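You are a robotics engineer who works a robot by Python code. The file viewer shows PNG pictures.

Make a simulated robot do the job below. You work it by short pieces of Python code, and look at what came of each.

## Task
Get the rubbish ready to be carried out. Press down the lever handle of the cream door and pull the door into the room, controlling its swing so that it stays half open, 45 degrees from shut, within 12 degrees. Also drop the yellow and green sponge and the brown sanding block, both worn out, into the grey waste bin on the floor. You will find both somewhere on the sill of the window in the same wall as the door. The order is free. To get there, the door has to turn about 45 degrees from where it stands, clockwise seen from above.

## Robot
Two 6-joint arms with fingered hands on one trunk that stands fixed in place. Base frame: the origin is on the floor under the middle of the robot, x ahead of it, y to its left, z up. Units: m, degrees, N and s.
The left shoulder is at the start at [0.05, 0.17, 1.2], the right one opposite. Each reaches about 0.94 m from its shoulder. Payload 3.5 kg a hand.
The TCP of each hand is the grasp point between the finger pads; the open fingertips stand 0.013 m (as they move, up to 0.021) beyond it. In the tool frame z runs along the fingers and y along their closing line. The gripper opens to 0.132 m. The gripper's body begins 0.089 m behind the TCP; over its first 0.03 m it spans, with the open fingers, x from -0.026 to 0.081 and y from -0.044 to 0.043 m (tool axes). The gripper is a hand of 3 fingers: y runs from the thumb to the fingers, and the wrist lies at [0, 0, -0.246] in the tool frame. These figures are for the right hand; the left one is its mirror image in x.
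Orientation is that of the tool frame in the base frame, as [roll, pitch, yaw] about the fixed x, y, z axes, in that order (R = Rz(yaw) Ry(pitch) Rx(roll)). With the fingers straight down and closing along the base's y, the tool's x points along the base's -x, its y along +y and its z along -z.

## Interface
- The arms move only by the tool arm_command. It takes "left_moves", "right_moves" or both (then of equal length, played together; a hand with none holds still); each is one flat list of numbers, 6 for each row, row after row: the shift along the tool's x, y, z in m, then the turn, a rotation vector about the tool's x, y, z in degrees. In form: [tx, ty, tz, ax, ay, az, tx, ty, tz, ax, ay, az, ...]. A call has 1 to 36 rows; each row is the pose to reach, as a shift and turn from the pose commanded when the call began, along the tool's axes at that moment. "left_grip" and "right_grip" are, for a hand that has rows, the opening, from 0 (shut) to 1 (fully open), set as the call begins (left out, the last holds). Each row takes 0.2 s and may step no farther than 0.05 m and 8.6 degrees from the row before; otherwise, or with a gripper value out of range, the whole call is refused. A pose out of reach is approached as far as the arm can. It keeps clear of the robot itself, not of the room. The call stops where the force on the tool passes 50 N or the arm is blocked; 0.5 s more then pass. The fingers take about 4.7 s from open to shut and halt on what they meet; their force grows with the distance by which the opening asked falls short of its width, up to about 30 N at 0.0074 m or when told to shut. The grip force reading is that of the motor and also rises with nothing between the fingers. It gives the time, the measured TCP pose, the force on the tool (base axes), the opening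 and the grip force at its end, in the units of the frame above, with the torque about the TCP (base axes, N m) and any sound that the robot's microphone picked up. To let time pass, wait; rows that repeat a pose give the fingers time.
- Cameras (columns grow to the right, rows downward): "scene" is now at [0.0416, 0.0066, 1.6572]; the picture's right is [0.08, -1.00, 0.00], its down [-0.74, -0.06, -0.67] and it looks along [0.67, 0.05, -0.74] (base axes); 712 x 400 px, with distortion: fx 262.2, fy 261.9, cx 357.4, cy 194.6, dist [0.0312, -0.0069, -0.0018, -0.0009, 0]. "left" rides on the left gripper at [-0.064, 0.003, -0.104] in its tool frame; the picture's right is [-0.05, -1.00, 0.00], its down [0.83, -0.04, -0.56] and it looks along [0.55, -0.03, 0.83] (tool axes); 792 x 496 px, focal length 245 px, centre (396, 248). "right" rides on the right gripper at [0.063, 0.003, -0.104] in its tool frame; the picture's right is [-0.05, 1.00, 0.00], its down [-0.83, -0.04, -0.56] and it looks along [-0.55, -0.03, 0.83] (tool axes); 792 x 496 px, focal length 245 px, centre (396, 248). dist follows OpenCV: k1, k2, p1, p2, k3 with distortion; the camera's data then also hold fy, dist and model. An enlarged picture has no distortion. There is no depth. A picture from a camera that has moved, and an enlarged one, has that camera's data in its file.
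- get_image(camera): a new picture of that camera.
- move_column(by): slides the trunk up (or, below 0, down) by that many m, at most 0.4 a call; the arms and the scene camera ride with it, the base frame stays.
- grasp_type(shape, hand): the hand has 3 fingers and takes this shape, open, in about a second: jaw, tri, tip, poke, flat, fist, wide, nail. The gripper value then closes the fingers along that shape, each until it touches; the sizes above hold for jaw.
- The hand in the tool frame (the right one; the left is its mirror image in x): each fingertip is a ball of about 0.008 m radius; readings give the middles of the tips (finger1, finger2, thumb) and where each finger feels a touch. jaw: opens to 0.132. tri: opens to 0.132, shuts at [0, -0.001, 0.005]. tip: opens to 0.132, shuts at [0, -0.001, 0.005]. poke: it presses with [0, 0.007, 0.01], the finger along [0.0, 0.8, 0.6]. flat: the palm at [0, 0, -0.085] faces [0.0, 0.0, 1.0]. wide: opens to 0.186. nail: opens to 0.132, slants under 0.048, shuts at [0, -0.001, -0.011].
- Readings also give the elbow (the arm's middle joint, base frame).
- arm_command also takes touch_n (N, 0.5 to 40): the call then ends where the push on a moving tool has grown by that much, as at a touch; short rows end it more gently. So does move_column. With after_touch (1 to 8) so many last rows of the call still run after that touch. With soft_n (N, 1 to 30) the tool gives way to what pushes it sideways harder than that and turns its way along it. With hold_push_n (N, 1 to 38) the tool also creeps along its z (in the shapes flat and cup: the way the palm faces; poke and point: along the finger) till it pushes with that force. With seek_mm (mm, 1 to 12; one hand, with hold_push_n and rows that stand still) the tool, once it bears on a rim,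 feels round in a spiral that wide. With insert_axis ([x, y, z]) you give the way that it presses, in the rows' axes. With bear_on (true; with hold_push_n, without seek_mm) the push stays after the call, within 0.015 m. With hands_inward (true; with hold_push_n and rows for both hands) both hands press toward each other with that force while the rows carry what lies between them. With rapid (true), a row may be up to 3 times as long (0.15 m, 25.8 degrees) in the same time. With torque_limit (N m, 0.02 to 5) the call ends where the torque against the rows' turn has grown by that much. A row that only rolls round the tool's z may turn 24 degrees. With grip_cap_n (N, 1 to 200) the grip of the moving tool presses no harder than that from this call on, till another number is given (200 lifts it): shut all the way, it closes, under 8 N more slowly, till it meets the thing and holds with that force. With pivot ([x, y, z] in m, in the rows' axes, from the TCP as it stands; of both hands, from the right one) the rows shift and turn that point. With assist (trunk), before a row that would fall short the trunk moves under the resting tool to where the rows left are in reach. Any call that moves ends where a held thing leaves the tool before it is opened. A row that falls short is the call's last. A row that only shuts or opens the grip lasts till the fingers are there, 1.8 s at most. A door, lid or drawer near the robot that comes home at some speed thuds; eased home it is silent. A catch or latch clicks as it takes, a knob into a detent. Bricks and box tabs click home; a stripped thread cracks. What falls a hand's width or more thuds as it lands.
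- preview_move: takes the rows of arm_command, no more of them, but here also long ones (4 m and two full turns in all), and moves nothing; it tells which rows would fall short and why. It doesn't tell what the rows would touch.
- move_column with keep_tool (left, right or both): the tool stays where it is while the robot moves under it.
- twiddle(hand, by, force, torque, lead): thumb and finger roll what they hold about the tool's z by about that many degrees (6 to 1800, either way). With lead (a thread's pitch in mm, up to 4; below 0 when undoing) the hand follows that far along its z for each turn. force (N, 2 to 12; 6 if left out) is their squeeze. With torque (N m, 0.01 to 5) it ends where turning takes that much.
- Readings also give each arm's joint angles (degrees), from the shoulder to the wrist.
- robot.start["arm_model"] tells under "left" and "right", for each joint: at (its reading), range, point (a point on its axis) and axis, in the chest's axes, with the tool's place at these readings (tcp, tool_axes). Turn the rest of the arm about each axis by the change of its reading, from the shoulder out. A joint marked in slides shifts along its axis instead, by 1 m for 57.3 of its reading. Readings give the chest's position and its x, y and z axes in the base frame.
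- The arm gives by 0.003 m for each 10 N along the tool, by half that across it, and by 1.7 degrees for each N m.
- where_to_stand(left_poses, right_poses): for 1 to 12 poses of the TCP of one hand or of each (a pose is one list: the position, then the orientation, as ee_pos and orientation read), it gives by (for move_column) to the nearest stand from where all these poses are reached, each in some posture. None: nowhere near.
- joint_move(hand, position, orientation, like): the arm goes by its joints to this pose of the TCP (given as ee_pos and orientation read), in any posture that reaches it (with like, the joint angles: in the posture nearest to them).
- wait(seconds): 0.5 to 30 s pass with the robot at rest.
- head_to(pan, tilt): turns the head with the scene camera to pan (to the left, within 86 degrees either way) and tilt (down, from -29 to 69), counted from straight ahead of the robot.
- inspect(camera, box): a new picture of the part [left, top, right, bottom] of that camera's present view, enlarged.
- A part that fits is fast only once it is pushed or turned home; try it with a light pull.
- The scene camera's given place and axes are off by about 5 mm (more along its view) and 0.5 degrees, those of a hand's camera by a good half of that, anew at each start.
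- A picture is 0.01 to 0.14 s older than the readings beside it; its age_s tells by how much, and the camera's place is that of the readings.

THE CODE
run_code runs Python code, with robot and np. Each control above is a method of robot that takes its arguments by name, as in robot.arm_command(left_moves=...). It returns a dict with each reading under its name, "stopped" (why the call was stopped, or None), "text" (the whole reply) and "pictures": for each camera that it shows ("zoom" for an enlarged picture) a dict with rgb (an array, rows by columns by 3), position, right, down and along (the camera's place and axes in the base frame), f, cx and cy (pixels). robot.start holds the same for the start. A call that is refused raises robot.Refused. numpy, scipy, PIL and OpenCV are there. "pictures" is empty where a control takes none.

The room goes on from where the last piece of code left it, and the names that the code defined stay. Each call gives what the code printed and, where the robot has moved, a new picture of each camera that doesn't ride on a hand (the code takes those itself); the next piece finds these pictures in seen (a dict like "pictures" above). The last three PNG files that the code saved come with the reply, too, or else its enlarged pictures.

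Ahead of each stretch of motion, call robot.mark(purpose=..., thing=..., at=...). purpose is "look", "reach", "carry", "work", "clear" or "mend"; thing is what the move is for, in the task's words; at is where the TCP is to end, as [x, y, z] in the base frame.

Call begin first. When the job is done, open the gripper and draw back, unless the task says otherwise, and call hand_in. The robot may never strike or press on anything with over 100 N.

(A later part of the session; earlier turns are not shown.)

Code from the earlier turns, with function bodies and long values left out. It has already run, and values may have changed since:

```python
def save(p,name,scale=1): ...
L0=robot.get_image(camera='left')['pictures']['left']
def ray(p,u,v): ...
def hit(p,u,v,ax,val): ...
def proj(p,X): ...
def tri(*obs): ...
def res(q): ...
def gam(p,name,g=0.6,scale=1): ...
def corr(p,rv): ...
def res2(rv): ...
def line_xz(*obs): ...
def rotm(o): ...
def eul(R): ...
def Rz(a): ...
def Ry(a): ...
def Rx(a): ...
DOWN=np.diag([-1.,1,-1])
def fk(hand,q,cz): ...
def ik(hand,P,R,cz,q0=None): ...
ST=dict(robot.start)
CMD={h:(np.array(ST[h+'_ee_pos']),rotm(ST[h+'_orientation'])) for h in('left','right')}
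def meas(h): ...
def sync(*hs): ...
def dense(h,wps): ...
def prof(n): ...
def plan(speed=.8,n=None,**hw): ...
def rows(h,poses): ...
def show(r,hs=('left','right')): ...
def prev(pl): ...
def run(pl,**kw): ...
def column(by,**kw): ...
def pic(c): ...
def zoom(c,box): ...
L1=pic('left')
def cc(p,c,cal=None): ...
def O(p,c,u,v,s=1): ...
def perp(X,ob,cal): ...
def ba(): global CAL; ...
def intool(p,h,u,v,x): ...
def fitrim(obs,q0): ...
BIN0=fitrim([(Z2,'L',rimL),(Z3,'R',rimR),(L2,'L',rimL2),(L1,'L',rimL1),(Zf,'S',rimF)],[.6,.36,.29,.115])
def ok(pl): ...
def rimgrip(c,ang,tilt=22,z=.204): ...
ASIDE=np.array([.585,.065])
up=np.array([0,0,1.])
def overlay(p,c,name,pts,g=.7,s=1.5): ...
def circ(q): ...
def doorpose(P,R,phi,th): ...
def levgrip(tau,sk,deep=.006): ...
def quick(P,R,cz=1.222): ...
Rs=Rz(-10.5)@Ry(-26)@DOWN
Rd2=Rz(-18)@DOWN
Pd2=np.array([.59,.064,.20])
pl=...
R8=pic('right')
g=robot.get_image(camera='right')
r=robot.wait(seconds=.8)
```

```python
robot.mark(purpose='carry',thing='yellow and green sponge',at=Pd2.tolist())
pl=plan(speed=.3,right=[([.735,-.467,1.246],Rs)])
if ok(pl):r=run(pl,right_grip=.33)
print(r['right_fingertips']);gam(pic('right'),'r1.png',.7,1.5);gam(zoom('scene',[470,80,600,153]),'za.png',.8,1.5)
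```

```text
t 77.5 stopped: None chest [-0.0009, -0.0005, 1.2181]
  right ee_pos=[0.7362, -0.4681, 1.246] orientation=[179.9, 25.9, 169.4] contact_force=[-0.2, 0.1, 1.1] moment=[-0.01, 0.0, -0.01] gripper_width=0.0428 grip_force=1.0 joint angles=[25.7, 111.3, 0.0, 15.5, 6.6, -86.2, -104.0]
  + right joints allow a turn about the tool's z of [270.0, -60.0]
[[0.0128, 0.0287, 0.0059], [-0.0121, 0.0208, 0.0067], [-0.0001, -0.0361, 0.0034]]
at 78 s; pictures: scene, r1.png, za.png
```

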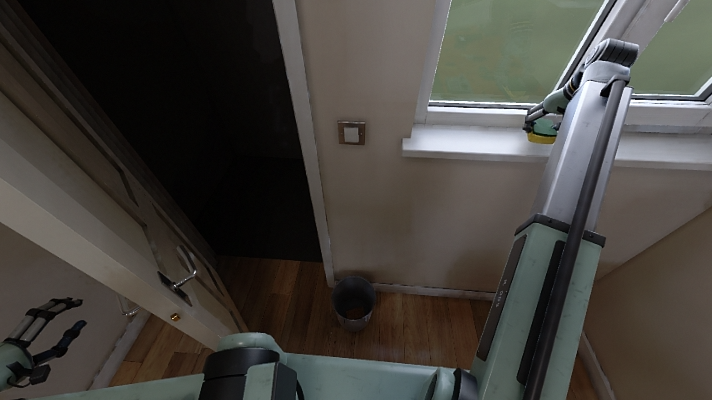

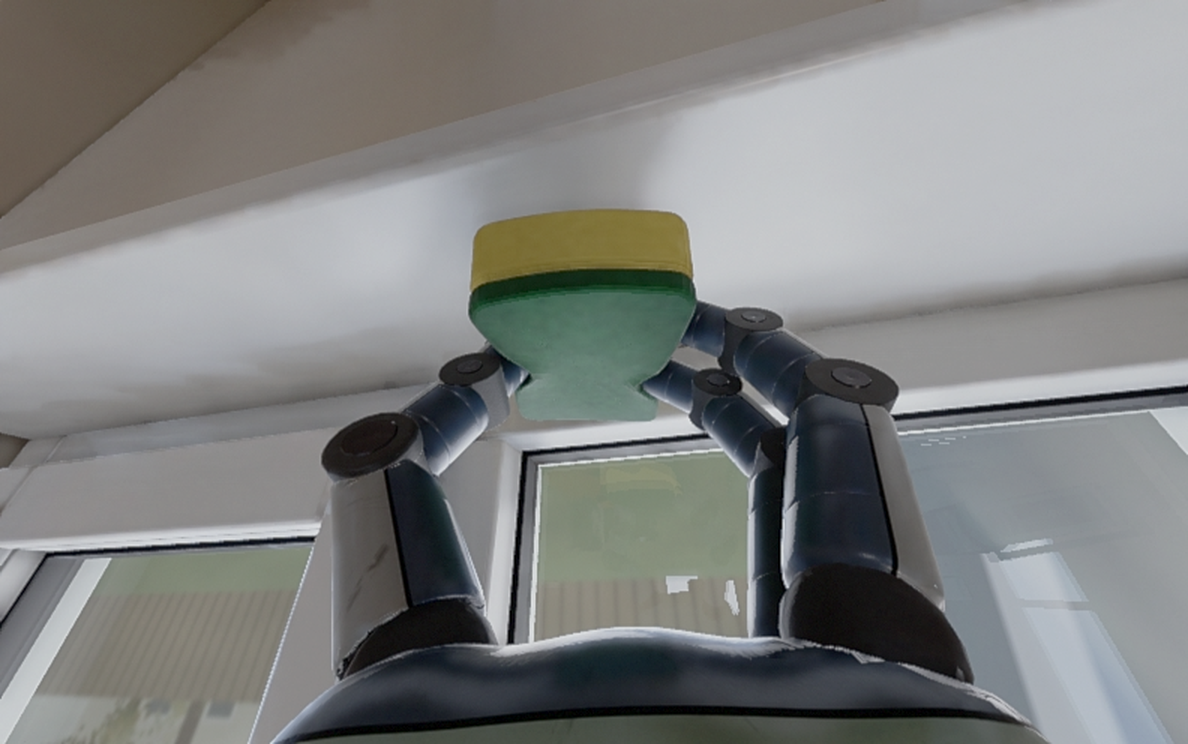

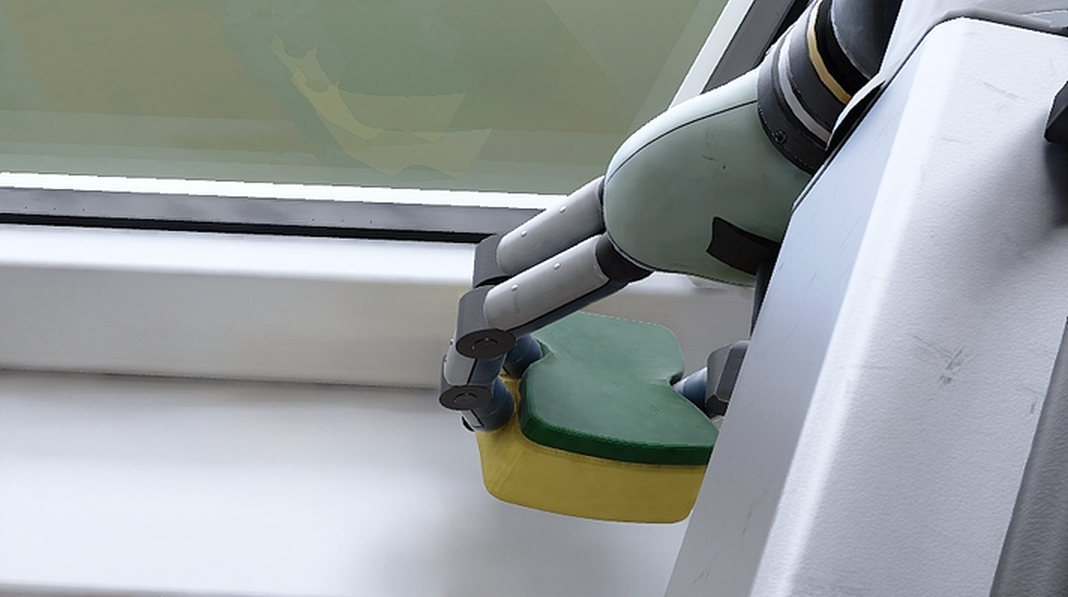

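```python
pl=plan(speed=.85,right=[([.59,-.41,1.238],Rs),([.555,-.25,1.10],Rz(-14)@Ry(-14)@DOWN),(Pd2+[0,0,.568],Rd2)])
if ok(pl):r=run(pl)
print(r['right_fingertips']);R8=pic('right');overlay(R8,'R','r1.png',circ(np.r_[ASIDE,BIN0[2:]]))
```

```text
t 82.6 stopped: None chest [-0.0005, 0.0014, 1.2173]
  right ee_pos=[0.5914, 0.0649, 0.7665] orientation=[-180.0, 0.2, 161.9] contact_force=[-1.2, 0.1, -0.2] moment=[0.02, -0.01, 0.0] gripper_width=0.0437 grip_force=0.8 joint angles=[-23.4, 70.7, 0.0, 11.7, 0.0, -70.5, -48.5]
  + right joints allow a turn about the tool's z of [220.0, -120.0]
[[0.0128, 0.0287, 0.0059], [-0.0121, 0.0208, 0.0067], [-0.0005, -0.0374, 0.0039]]
at 83 s; pictures: scene, r1.png
```

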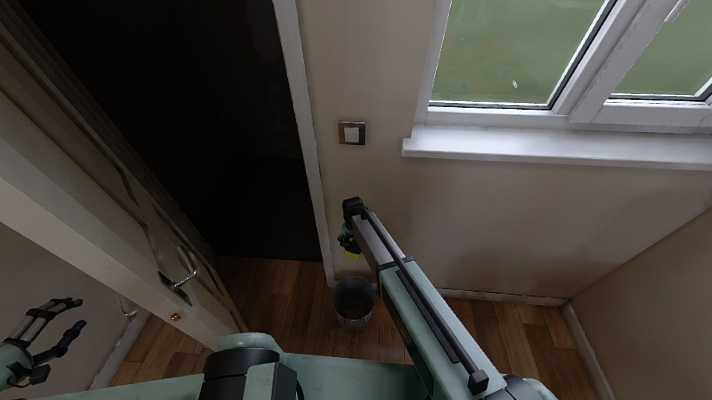

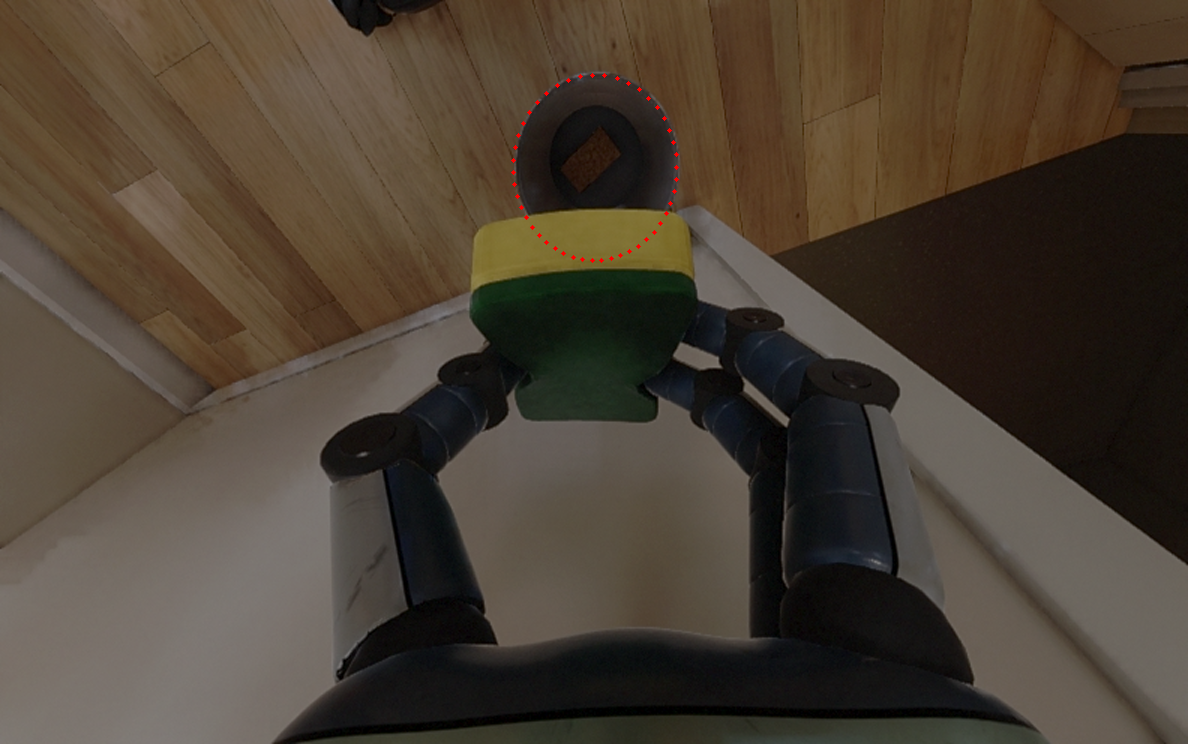

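```python
col=[[x,y,z] for x,y in[(-.08,.7),(-.05,.4),(.2,.65)] for z in np.arange(0,.9,.05)]
overlay(L0,'L','l0.png',col,s=1.2);overlay(L1,'L','l1.png',[c for c in col if c[2]<.7],s=1.2)
```

```text
at 83 s; pictures: l0.png, l1.png
```

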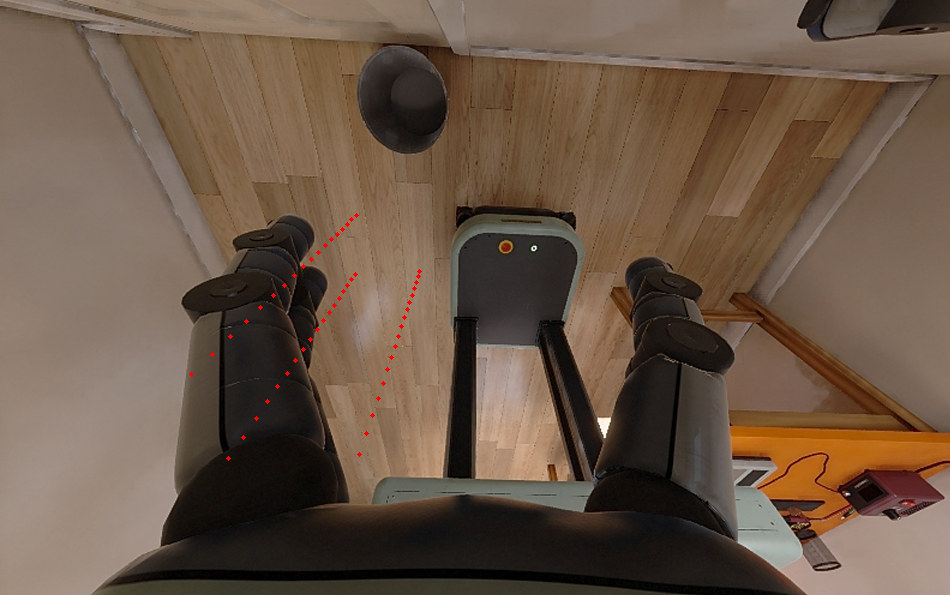

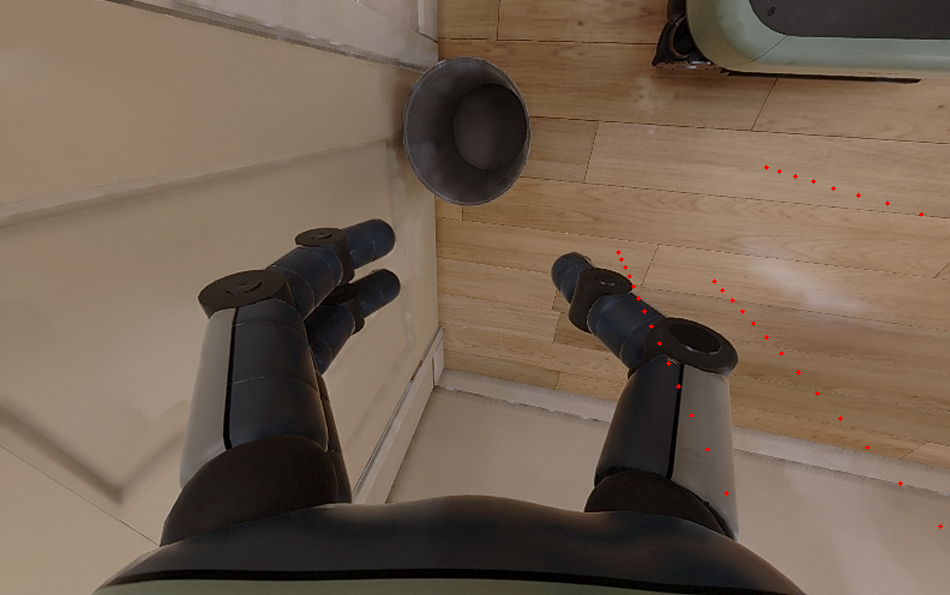

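```python
r=column(-.4)
if not r['stopped']: r=column(-.168)
if not r['stopped']:
    robot.mark(purpose='clear',thing='yellow and green sponge',at=Pd2.tolist())
    r=run({'right':[CMD['right']]},right_grip=.68)
R9=pic('right');overlay(R9,'R','r1.png',circ(np.r_[ASIDE,BIN0[2:]]));Zi=zoom('scene',[230,180,430,302]);overlay(Zi,'S','zf.png',np.r_[circ(np.r_[ASIDE,BIN0[2:]]),circ(BIN0)],s=2)
```

```text
t 88.1 stopped: None chest [0.0001, -0.0003, 0.8171]
  left ee_pos=[0.19, 0.6456, 0.6565] orientation=[113.5, -5.3, 86.3] contact_force=[0.8, -0.5, -0.7] moment=[0.03, -0.02, 0.02] gripper_width=0.0498 grip_force=0.1 joint angles=[99.9, 82.7, 0.0, 4.1, 65.1, -97.4, -107.0]
  right ee_pos=[0.5898, 0.0635, 0.3657] orientation=[179.9, 0.2, 161.9] contact_force=[-0.1, 0.0, -0.6] moment=[0.03, 0.02, 0.06] gripper_width=0.0439 grip_force=0.8 joint angles=[-23.4, 70.8, 0.0, 11.6, 0.0, -70.6, -48.5]
t 90.7 stopped: None chest [-0.0003, 0.001, 0.6516]
  left ee_pos=[0.1919, 0.6449, 0.4876] orientation=[113.5, -5.3, 86.3] contact_force=[-0.6, -1.1, 0.0] moment=[-0.05, -0.03, 0.01] gripper_width=0.0498 grip_force=0.0 joint angles=[100.0, 82.4, 0.0, 4.1, 65.1, -97.3, -107.3]
  right ee_pos=[0.5902, 0.0638, 0.199] orientation=[179.9, 0.2, 161.9] contact_force=[-0.4, 0.4, 0.1] moment=[0.01, 0.01, -0.03] gripper_width=0.043 grip_force=0.4 joint angles=[-23.4, 70.6, 0.0, 11.6, 0.0, -70.4, -48.5]
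t 91.9 stopped: None chest [-0.0003, 0.001, 0.6515]
  right ee_pos=[0.5903, 0.0639, 0.1986] orientation=[179.9, 0.2, 161.9] contact_force=[0.2, -0.1, 0.3] moment=[-0.03, 0.0, 0.0] gripper_width=0.087 grip_force=0.0 joint angles=[-23.4, 70.5, 0.0, 11.7, 0.0, -70.3, -48.5]
  + left_mean force [0.27, 0.11, 0.07]
  + right_mean force [0.04, -0.28, 0.11]
  + right joints allow a turn about the tool's z of [220.0, -120.0]
  + heard thud
at 92 s; pictures: scene, r1.png, zf.png
```

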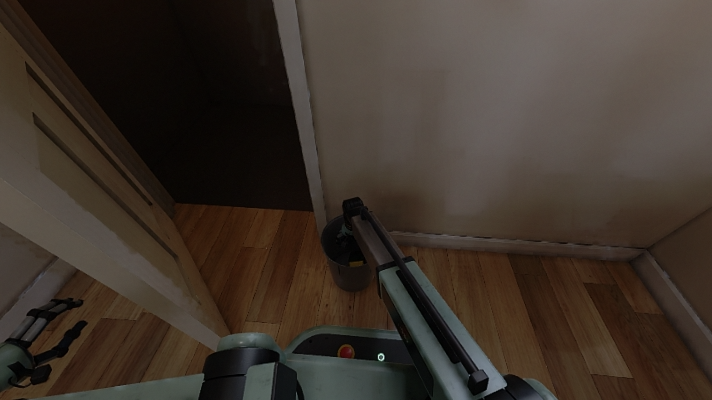

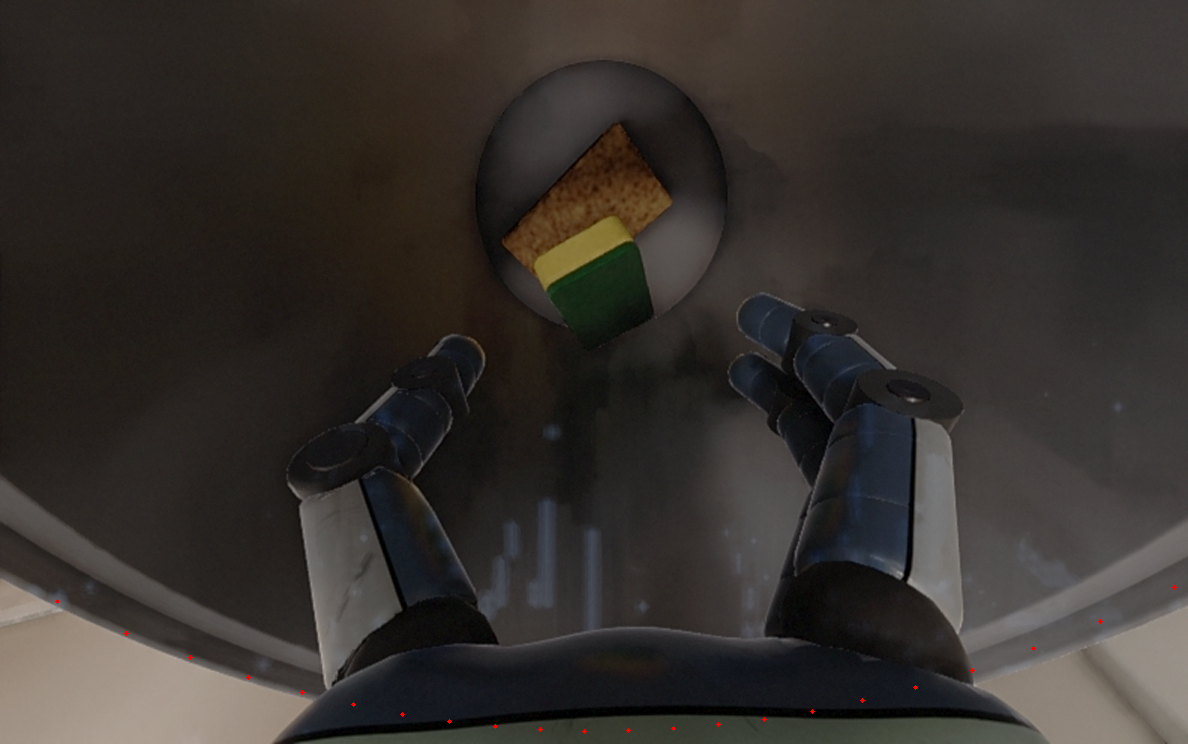

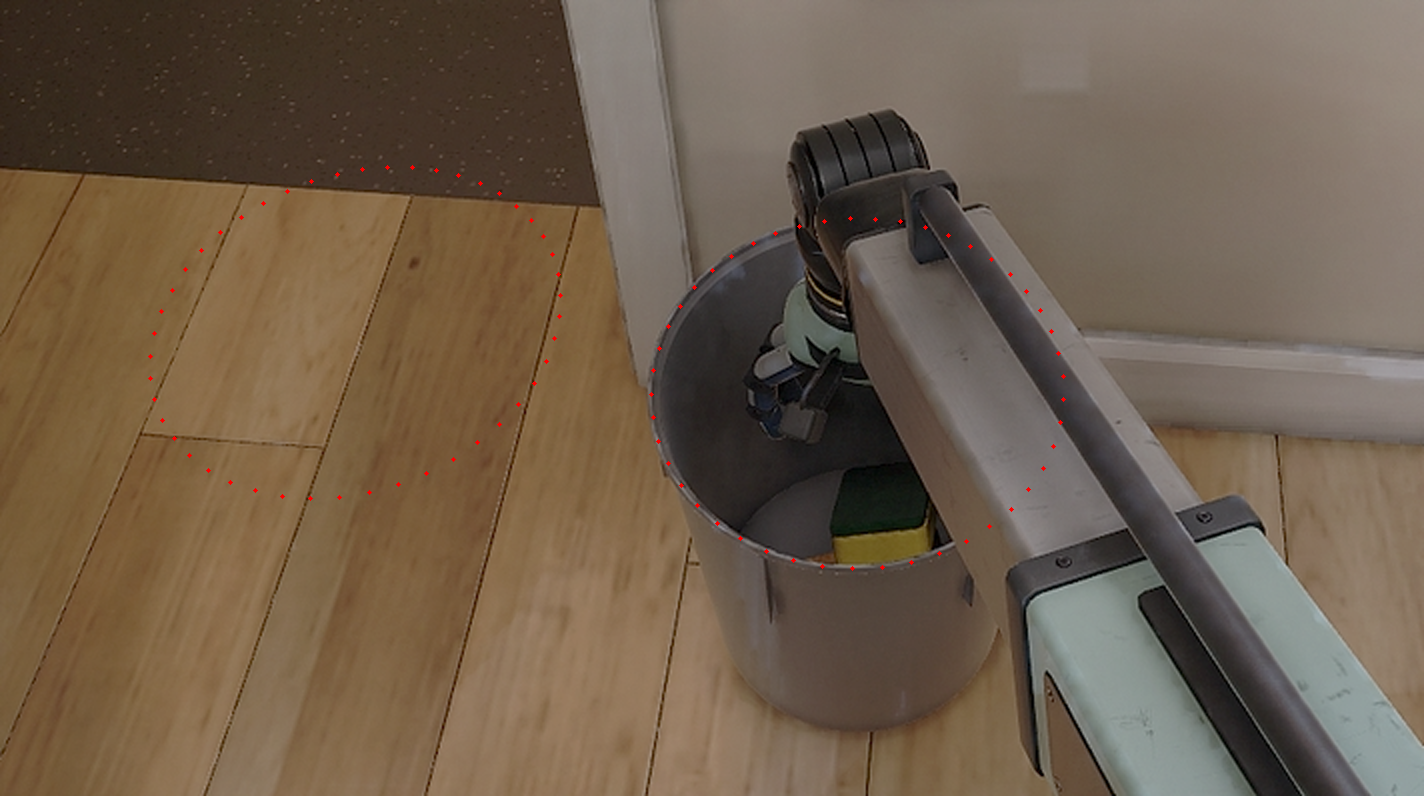

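```python
Pr,Rr=rimgrip(ASIDE+[.001,0],249,tilt=23);Pb,_=rimgrip(BIN0,249)
robot.mark(purpose='reach',thing='grey waste bin',at=Pr.tolist())
pl=plan(speed=.7,right=[([.586,.052,.315],Rd2),(Pr+[0,0,.112],Rr),(Pr,Rr)])
for p,R in pl['right']:
    th=p+R@[0,-.036,.004];print(p,'thumb r,z',round(np.hypot(*(th[:2]-ASIDE)),3),round(th[2],3))
if ok({'right':pl['right']+[(Pr+.04*up,Rr),(Pb+.04*up,Rr),(Pb,Rr),(Pb+.11*up,Rr)]}):
    r=run(pl,right_grip=.36,grip_cap_n=200)
    gam(pic('right'),'r1.png',.7,1.5)
```

```text
[0.5902 0.0637 0.2105] thumb r,z 0.036 0.206
[0.59   0.0631 0.235 ] thumb r,z 0.037 0.231
[0.5893 0.0613 0.2677] thumb r,z 0.039 0.264
[0.588  0.0575 0.3003] thumb r,z 0.042 0.296
[0.5835 0.046  0.3152] thumb r,z 0.054 0.309
[0.5725 0.0206 0.3156] thumb r,z 0.081 0.306
[ 0.5593 -0.0094  0.3158] thumb r,z 0.113 0.303
[ 0.5481 -0.0347  0.316 ] thumb r,z 0.139 0.3
[ 0.5453 -0.041   0.3056] thumb r,z 0.145 0.288
[ 0.5453 -0.041   0.2728] thumb r,z 0.145 0.255
[ 0.5453 -0.041   0.24  ] thumb r,z 0.145 0.222
[ 0.5453 -0.041   0.2155] thumb r,z 0.145 0.198
[ 0.5453 -0.041   0.204 ] thumb r,z 0.145 0.186
t 95.0 stopped: None chest [-0.0004, 0.0009, 0.6515]
  right ee_pos=[0.5477, -0.0417, 0.2019] orientation=[157.2, -0.1, 159.1] contact_force=[-1.0, -0.4, 0.2] moment=[-0.01, 0.02, 0.01] gripper_width=0.0481 grip_force=0.0 joint angles=[-4.9, 64.4, 0.0, 5.5, 24.8, -56.7, -76.5]
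  + right joints allow a turn about the tool's z of [250.0, -90.0]
at 95 s; pictures: scene, r1.png
```

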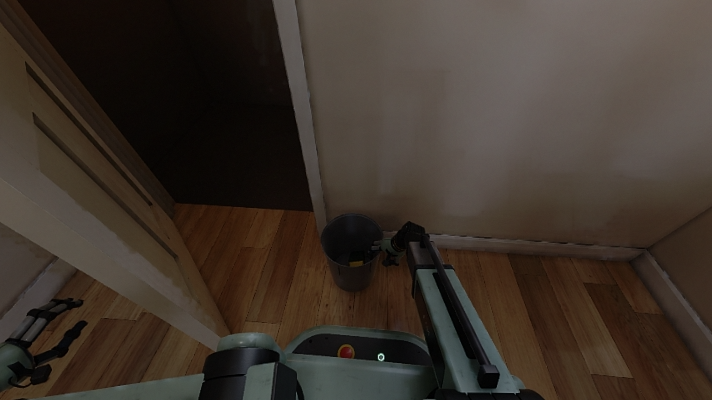

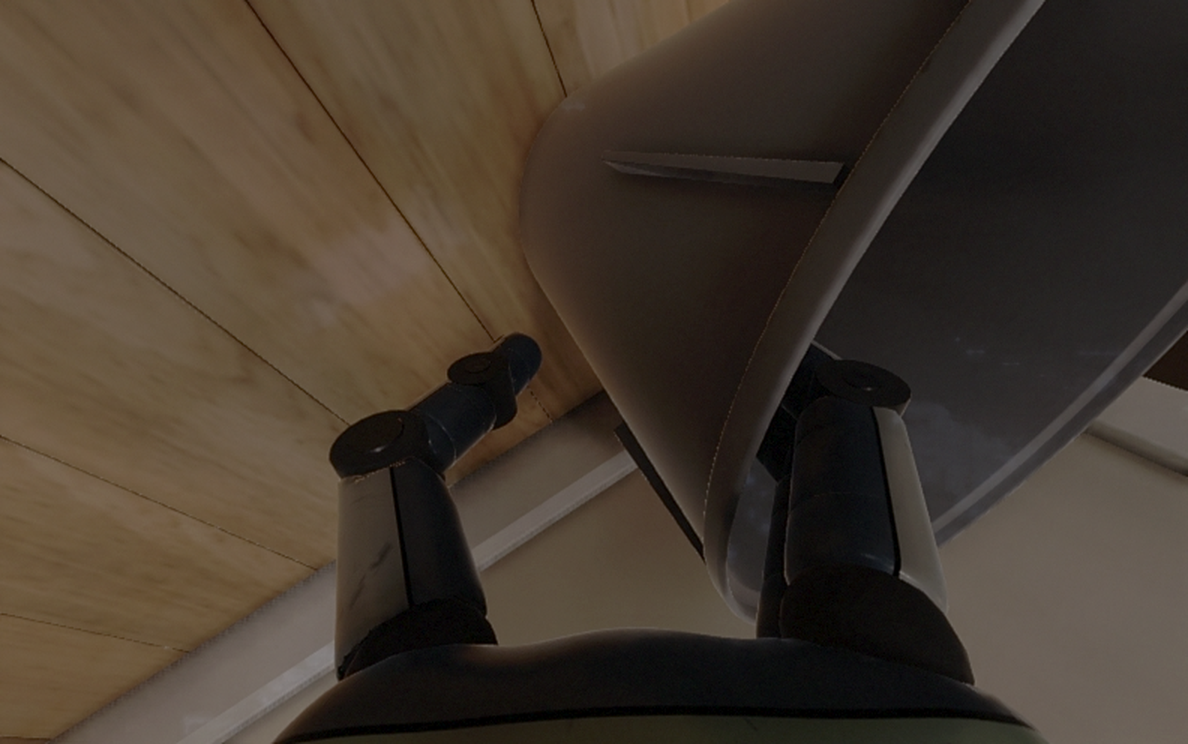

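```python
r=run({'right':[CMD['right']]},right_grip=0.0)
if r['right_grip_force']>20:
    robot.mark(purpose='carry',thing='grey waste bin',at=Pb.tolist())
    _,Rr2=rimgrip(BIN0,249,tilt=25)
    pl=plan(speed=.35,right=[(Pr+[-.003,.008,.04],Rr2)])
    if ok(pl):r=run(pl)
gam(pic('right'),'r1.png',.7,1.5);Zi=zoom('scene',[230,180,430,302]);overlay(Zi,'S','zf.png',circ(np.r_[ASIDE+[-.002,.008],BIN0[2]+.04,BIN0[3]]),s=2)
```

```text
t 98.0 stopped: None chest [-0.0003, 0.0009, 0.6515]
  right ee_pos=[0.5456, -0.0402, 0.2005] orientation=[157.4, -0.1, 159.2] contact_force=[0.3, 0.2, 0.0] moment=[-0.07, -0.02, 0.04] gripper_width=0.0044 grip_force=29.6 joint angles=[-5.0, 64.3, 0.0, 5.5, 24.6, -56.6, -76.4]
  + left_mean force [0.01, 0.03, 0.06]
  + right_mean force [0.01, 0.28, 0.01]
  + right_touch [[0.0119, 0.0047, 0.0029], [-0.0131, 0.006, 0.0027], [0.001, -0.0003, 0.0042]]
  + right joints allow a turn about the tool's z of [250.0, -90.0]
t 99.7 stopped: None chest [-0.0003, 0.0009, 0.6515]
  right ee_pos=[0.5415, -0.0312, 0.2421] orientation=[155.1, -0.3, 159.2] contact_force=[-0.6, -0.3, -5.5] moment=[-0.45, 0.16, 0.01] gripper_width=0.0041 grip_force=29.2 joint angles=[-5.3, 67.9, 0.0, 4.2, 26.2, -59.4, -75.6]
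  + right_touch [[0.013, 0.0059, 0.0027], [-0.0118, 0.0048, 0.0034], [0.0005, -0.0014, 0.0042]]
  + right joints allow a turn about the tool's z of [240.0, -90.0]
at 100 s; pictures: scene, r1.png, zf.png
```

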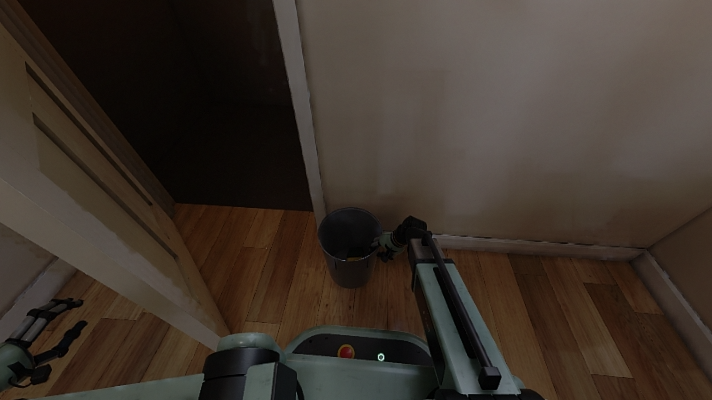

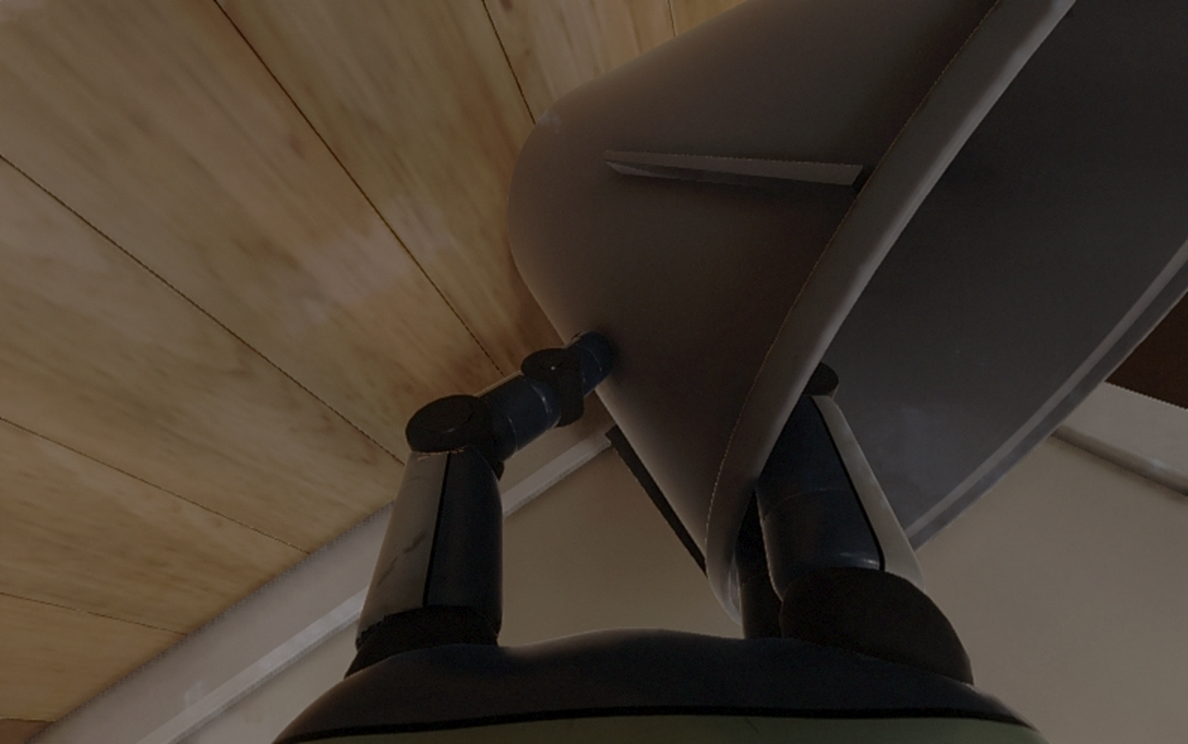

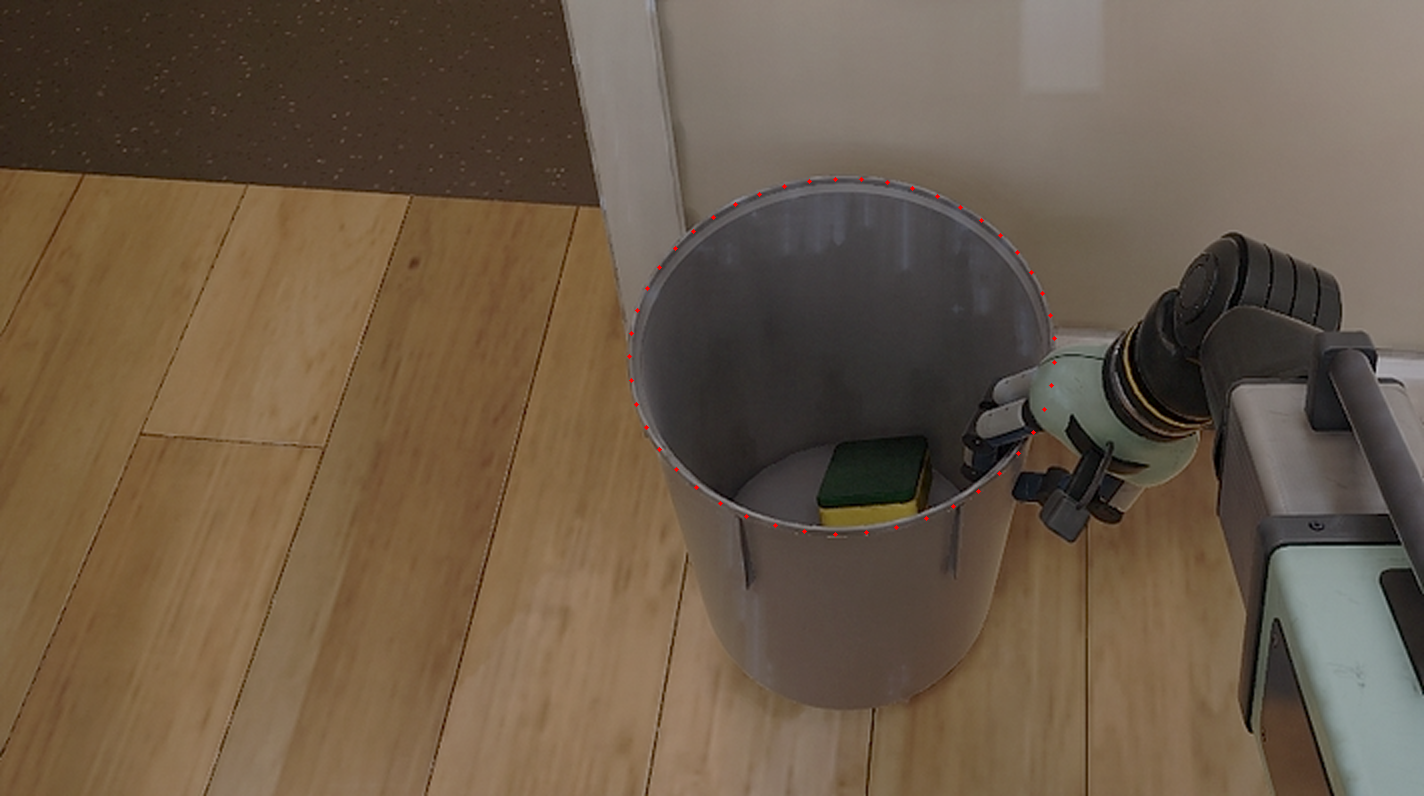

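```python
pl=plan(speed=.6,right=[(Pb+[-.008,-.02,.038],Rr2),(Pb+[0,0,.011],Rr2)])
pl['right']+=[(Pb+[0,0,.004],Rr2),(Pb+[0,0,-.0005],Rr2)]
if ok(pl):r=run(pl)
Zi=zoom('scene',[200,180,400,302]);overlay(Zi,'S','zf.png',circ(BIN0),s=2)
```

```text
t 103.2 stopped: None chest [-0.0002, 0.0012, 0.6515]
  right ee_pos=[0.5606, 0.26, 0.2027] orientation=[155.1, -0.3, 159.2] contact_force=[0.0, -0.7, -4.6] moment=[-0.45, 0.14, 0.01] gripper_width=0.0041 grip_force=29.8 joint angles=[-34.9, 68.8, 0.0, 11.5, 18.5, -49.5, -43.8]
  + right_touch [[0.0127, 0.0048, 0.0026], [-0.0122, 0.0054, 0.0024], [0.0008, -0.0006, 0.005]]
  + right joints allow a turn about the tool's z of [210.0, -130.0]
at 103 s; pictures: scene, zf.png
```

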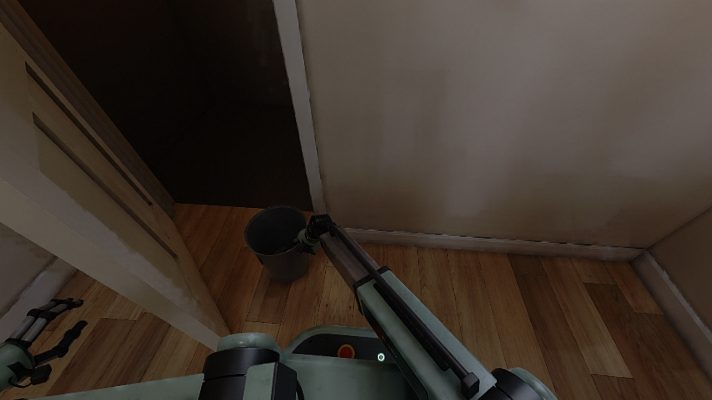

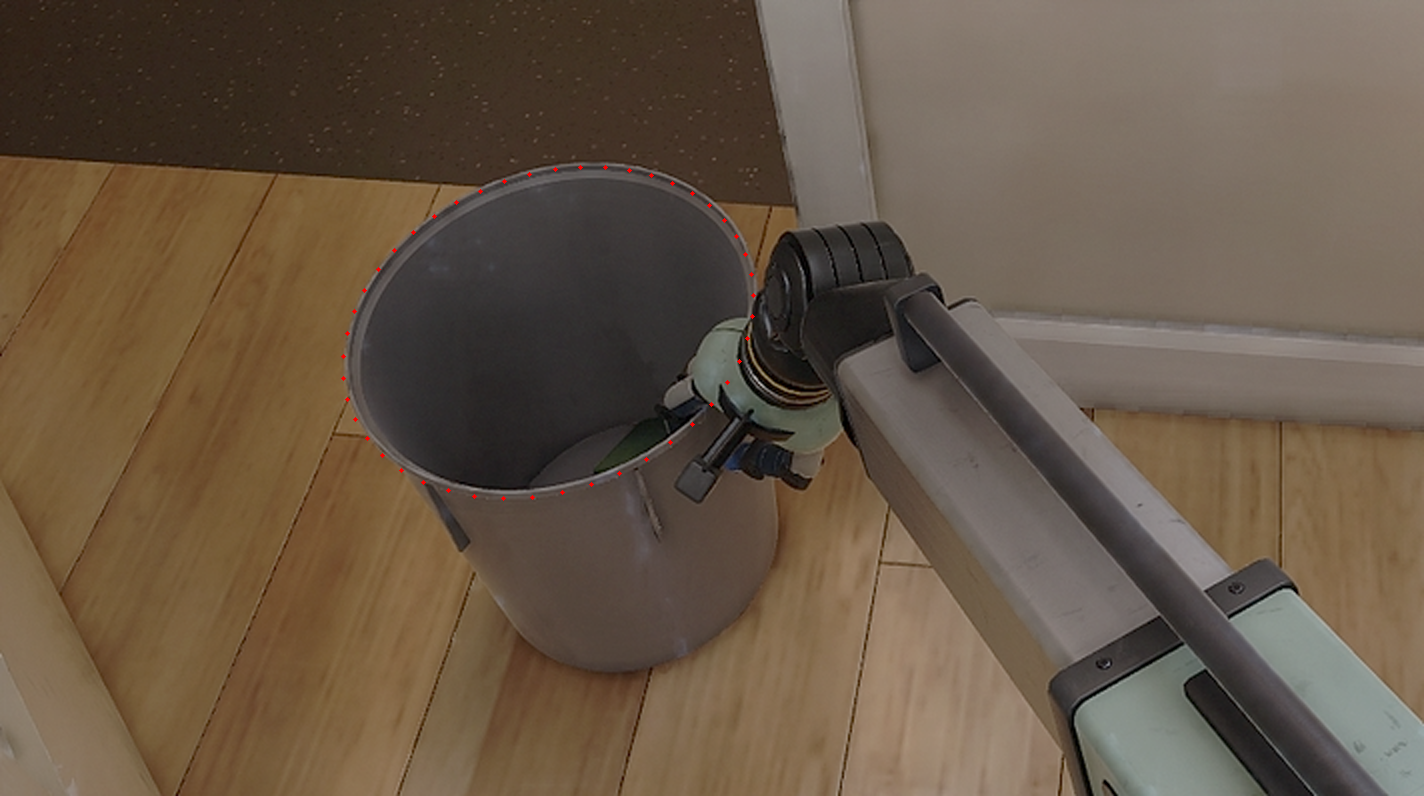

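```python
r=run({'right':[(Pb+[0,0,-.0037],Rr2)]})
if r['right_contact_force'][2]>-3.2:
    Pe=np.array([.53,.08,.44])
    robot.mark(purpose='clear',thing='grey waste bin',at=Pe.tolist())
    r=run({'right':[CMD['right']]},right_grip=.42)
    _,Rr3=rimgrip(BIN0,249,tilt=18)
    pl=plan(speed=.8,right=[(Pb+[-.001,-.003,.10],Rr3),(Pe,Rr3)])
    if r['right_gripper_width']>.04 and ok(pl):r=run(pl)
Zi=zoom('scene',[140,180,400,360]);overlay(Zi,'S','zf.png',circ(BIN0),s=2);gam(pic('right'),'r1.png',.6,1.5);gam(pic('left'),'l1.png',.7,1)
```

```text
t 103.7 stopped: None chest [-0.0003, 0.0012, 0.6516]
  right ee_pos=[0.5613, 0.2596, 0.2003] orientation=[155.0, -0.3, 159.2] contact_force=[-0.4, 0.7, -2.2] moment=[-0.37, 0.04, 0.04] gripper_width=0.0041 grip_force=29.9 joint angles=[-35.0, 68.6, 0.0, 11.6, 18.6, -49.1, -44.0]
  + right_touch [[0.0136, 0.0054, 0.0027], [-0.0121, 0.0046, 0.0028], [0.0008, -0.0005, 0.0041]]
  + right joints allow a turn about the tool's z of [210.0, -120.0]
t 104.8 stopped: None chest [-0.0004, 0.0011, 0.6515]
  right ee_pos=[0.5609, 0.2606, 0.1999] orientation=[155.0, -0.2, 159.2] contact_force=[0.0, -0.2, 0.5] moment=[0.01, 0.01, 0.03] gripper_width=0.0552 grip_force=0.0 joint angles=[-35.0, 68.5, 0.0, 11.6, 18.5, -49.0, -43.9]
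  + left_mean force [0.18, 0.06, -0.01]
  + right_mean force [-0.53, -0.34, 0.35]
  + right joints allow a turn about the tool's z of [210.0, -120.0]
t 108.0 stopped: None chest [-0.0004, 0.001, 0.6515]
  right ee_pos=[0.5311, 0.0799, 0.4391] orientation=[162.1, 0.1, 159.1] contact_force=[0.7, -0.4, 0.9] moment=[0.0, 0.0, 0.0] gripper_width=0.0555 grip_force=0.0 joint angles=[-21.5, 92.6, 0.0, 3.9, 13.3, -80.7, -48.4]
  + right joints allow a turn about the tool's z of [220.0, -120.0]
at 108 s; pictures: scene, zf.png, r1.png, l1.png
```

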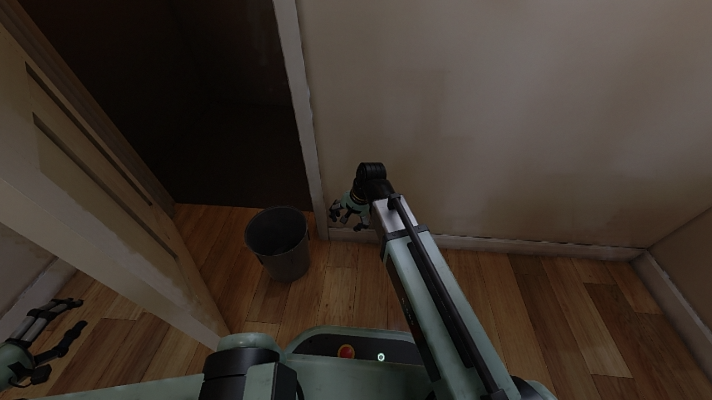

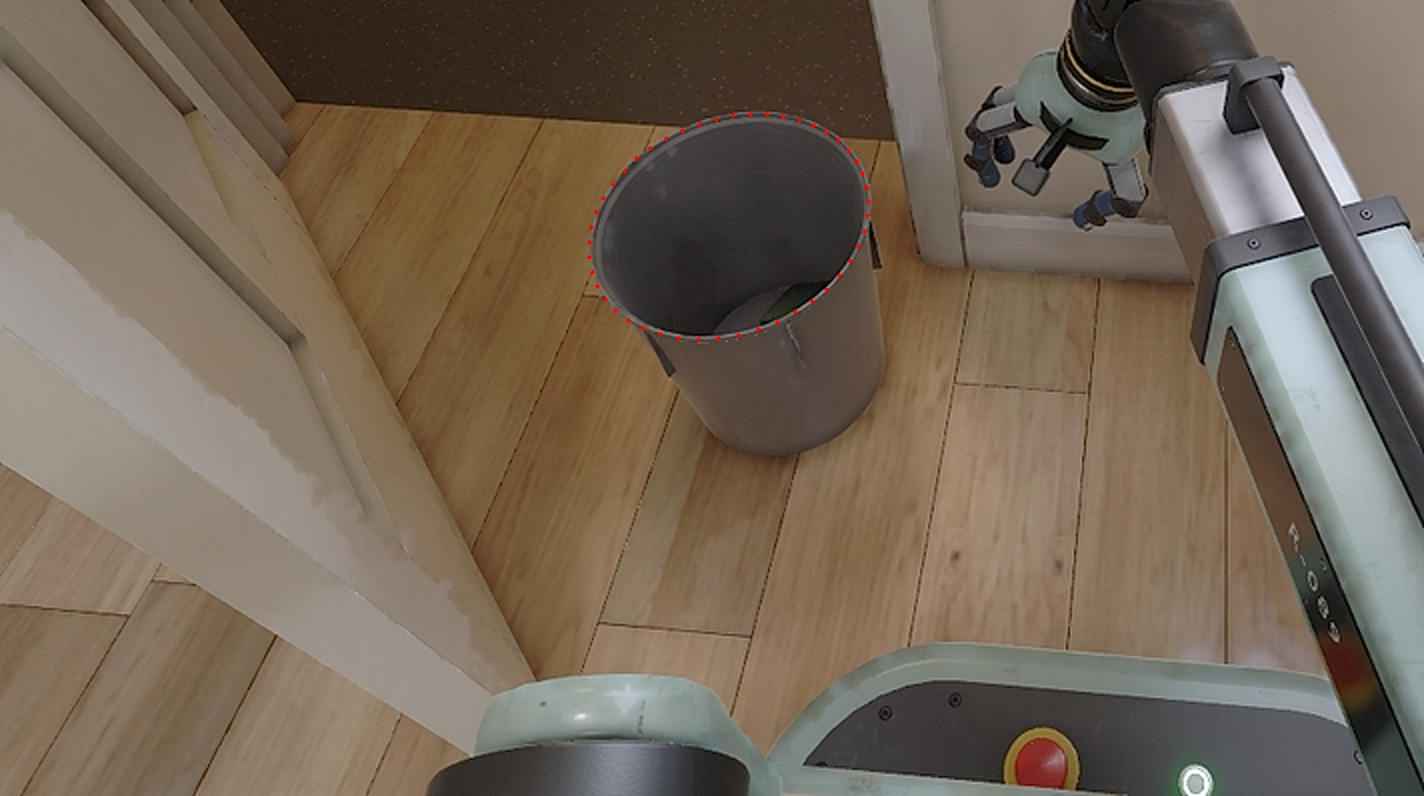

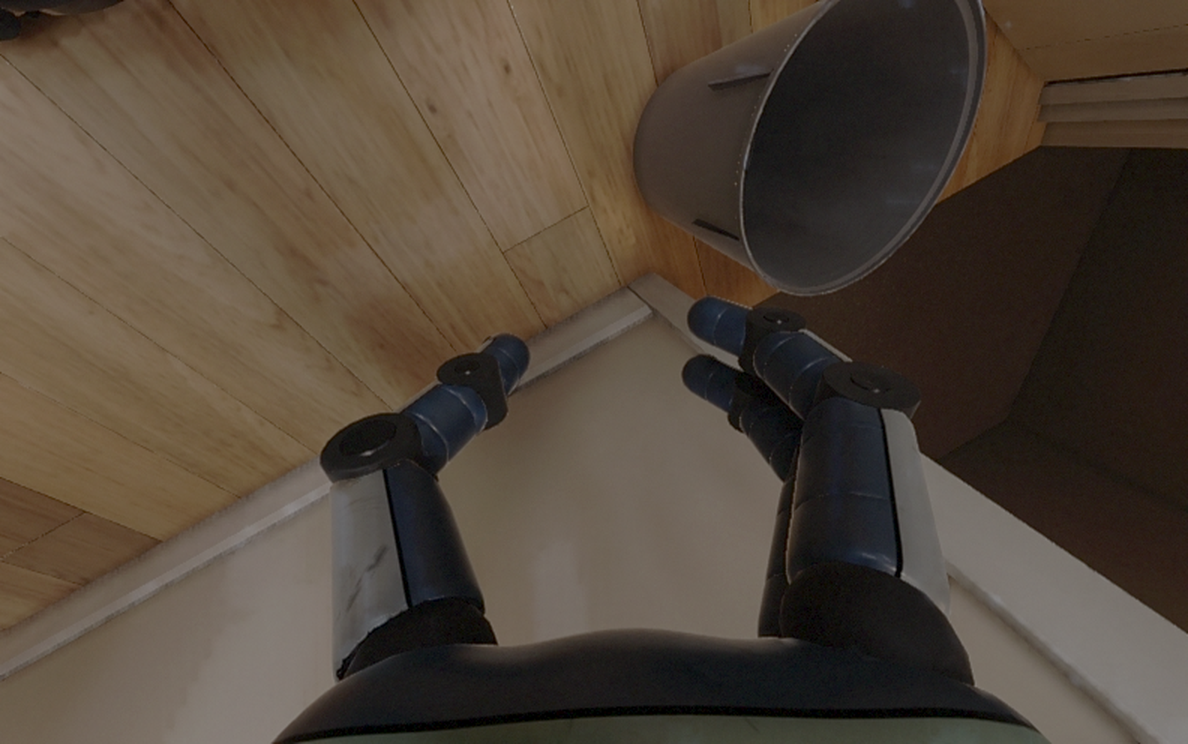

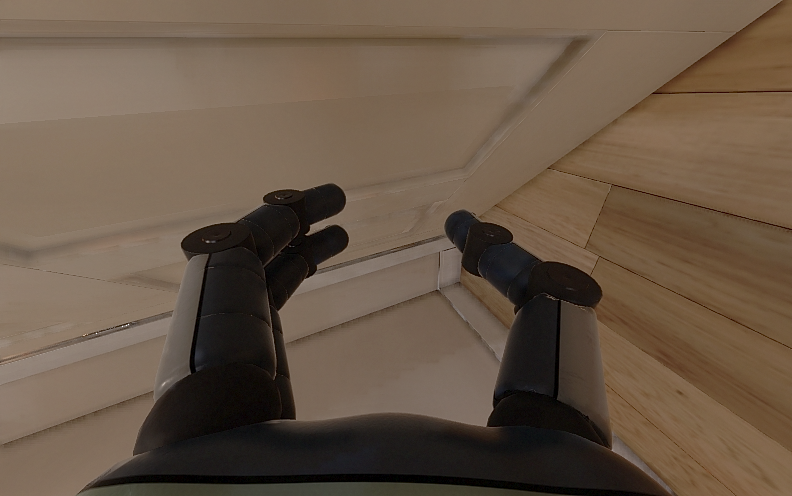

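```python
zi=cc(Zi,'S');a=hit(zi,280/2,180/2,2,.008);b2=hit(zi,537/2,680/2,2,.008);print('door angle',a,b2,np.degrees(np.arctan2(a[0]-b2[0],a[1]-b2[1])))
Y=hit(zi,788/2,322/2,2,BIN0[2]-.005);print('rib',np.degrees(np.arctan2(Y[1]-BIN0[1],Y[0]-BIN0[0])))
```

```text
door angle [0.7879 1.0203 0.008 ] [0.2889 0.5032 0.008 ] 43.98464595745449
rib -141.71523848073113
at 108 s; pictures: none, as the robot has not moved
```

Request:
hand_in()

```text
Handed in.
```

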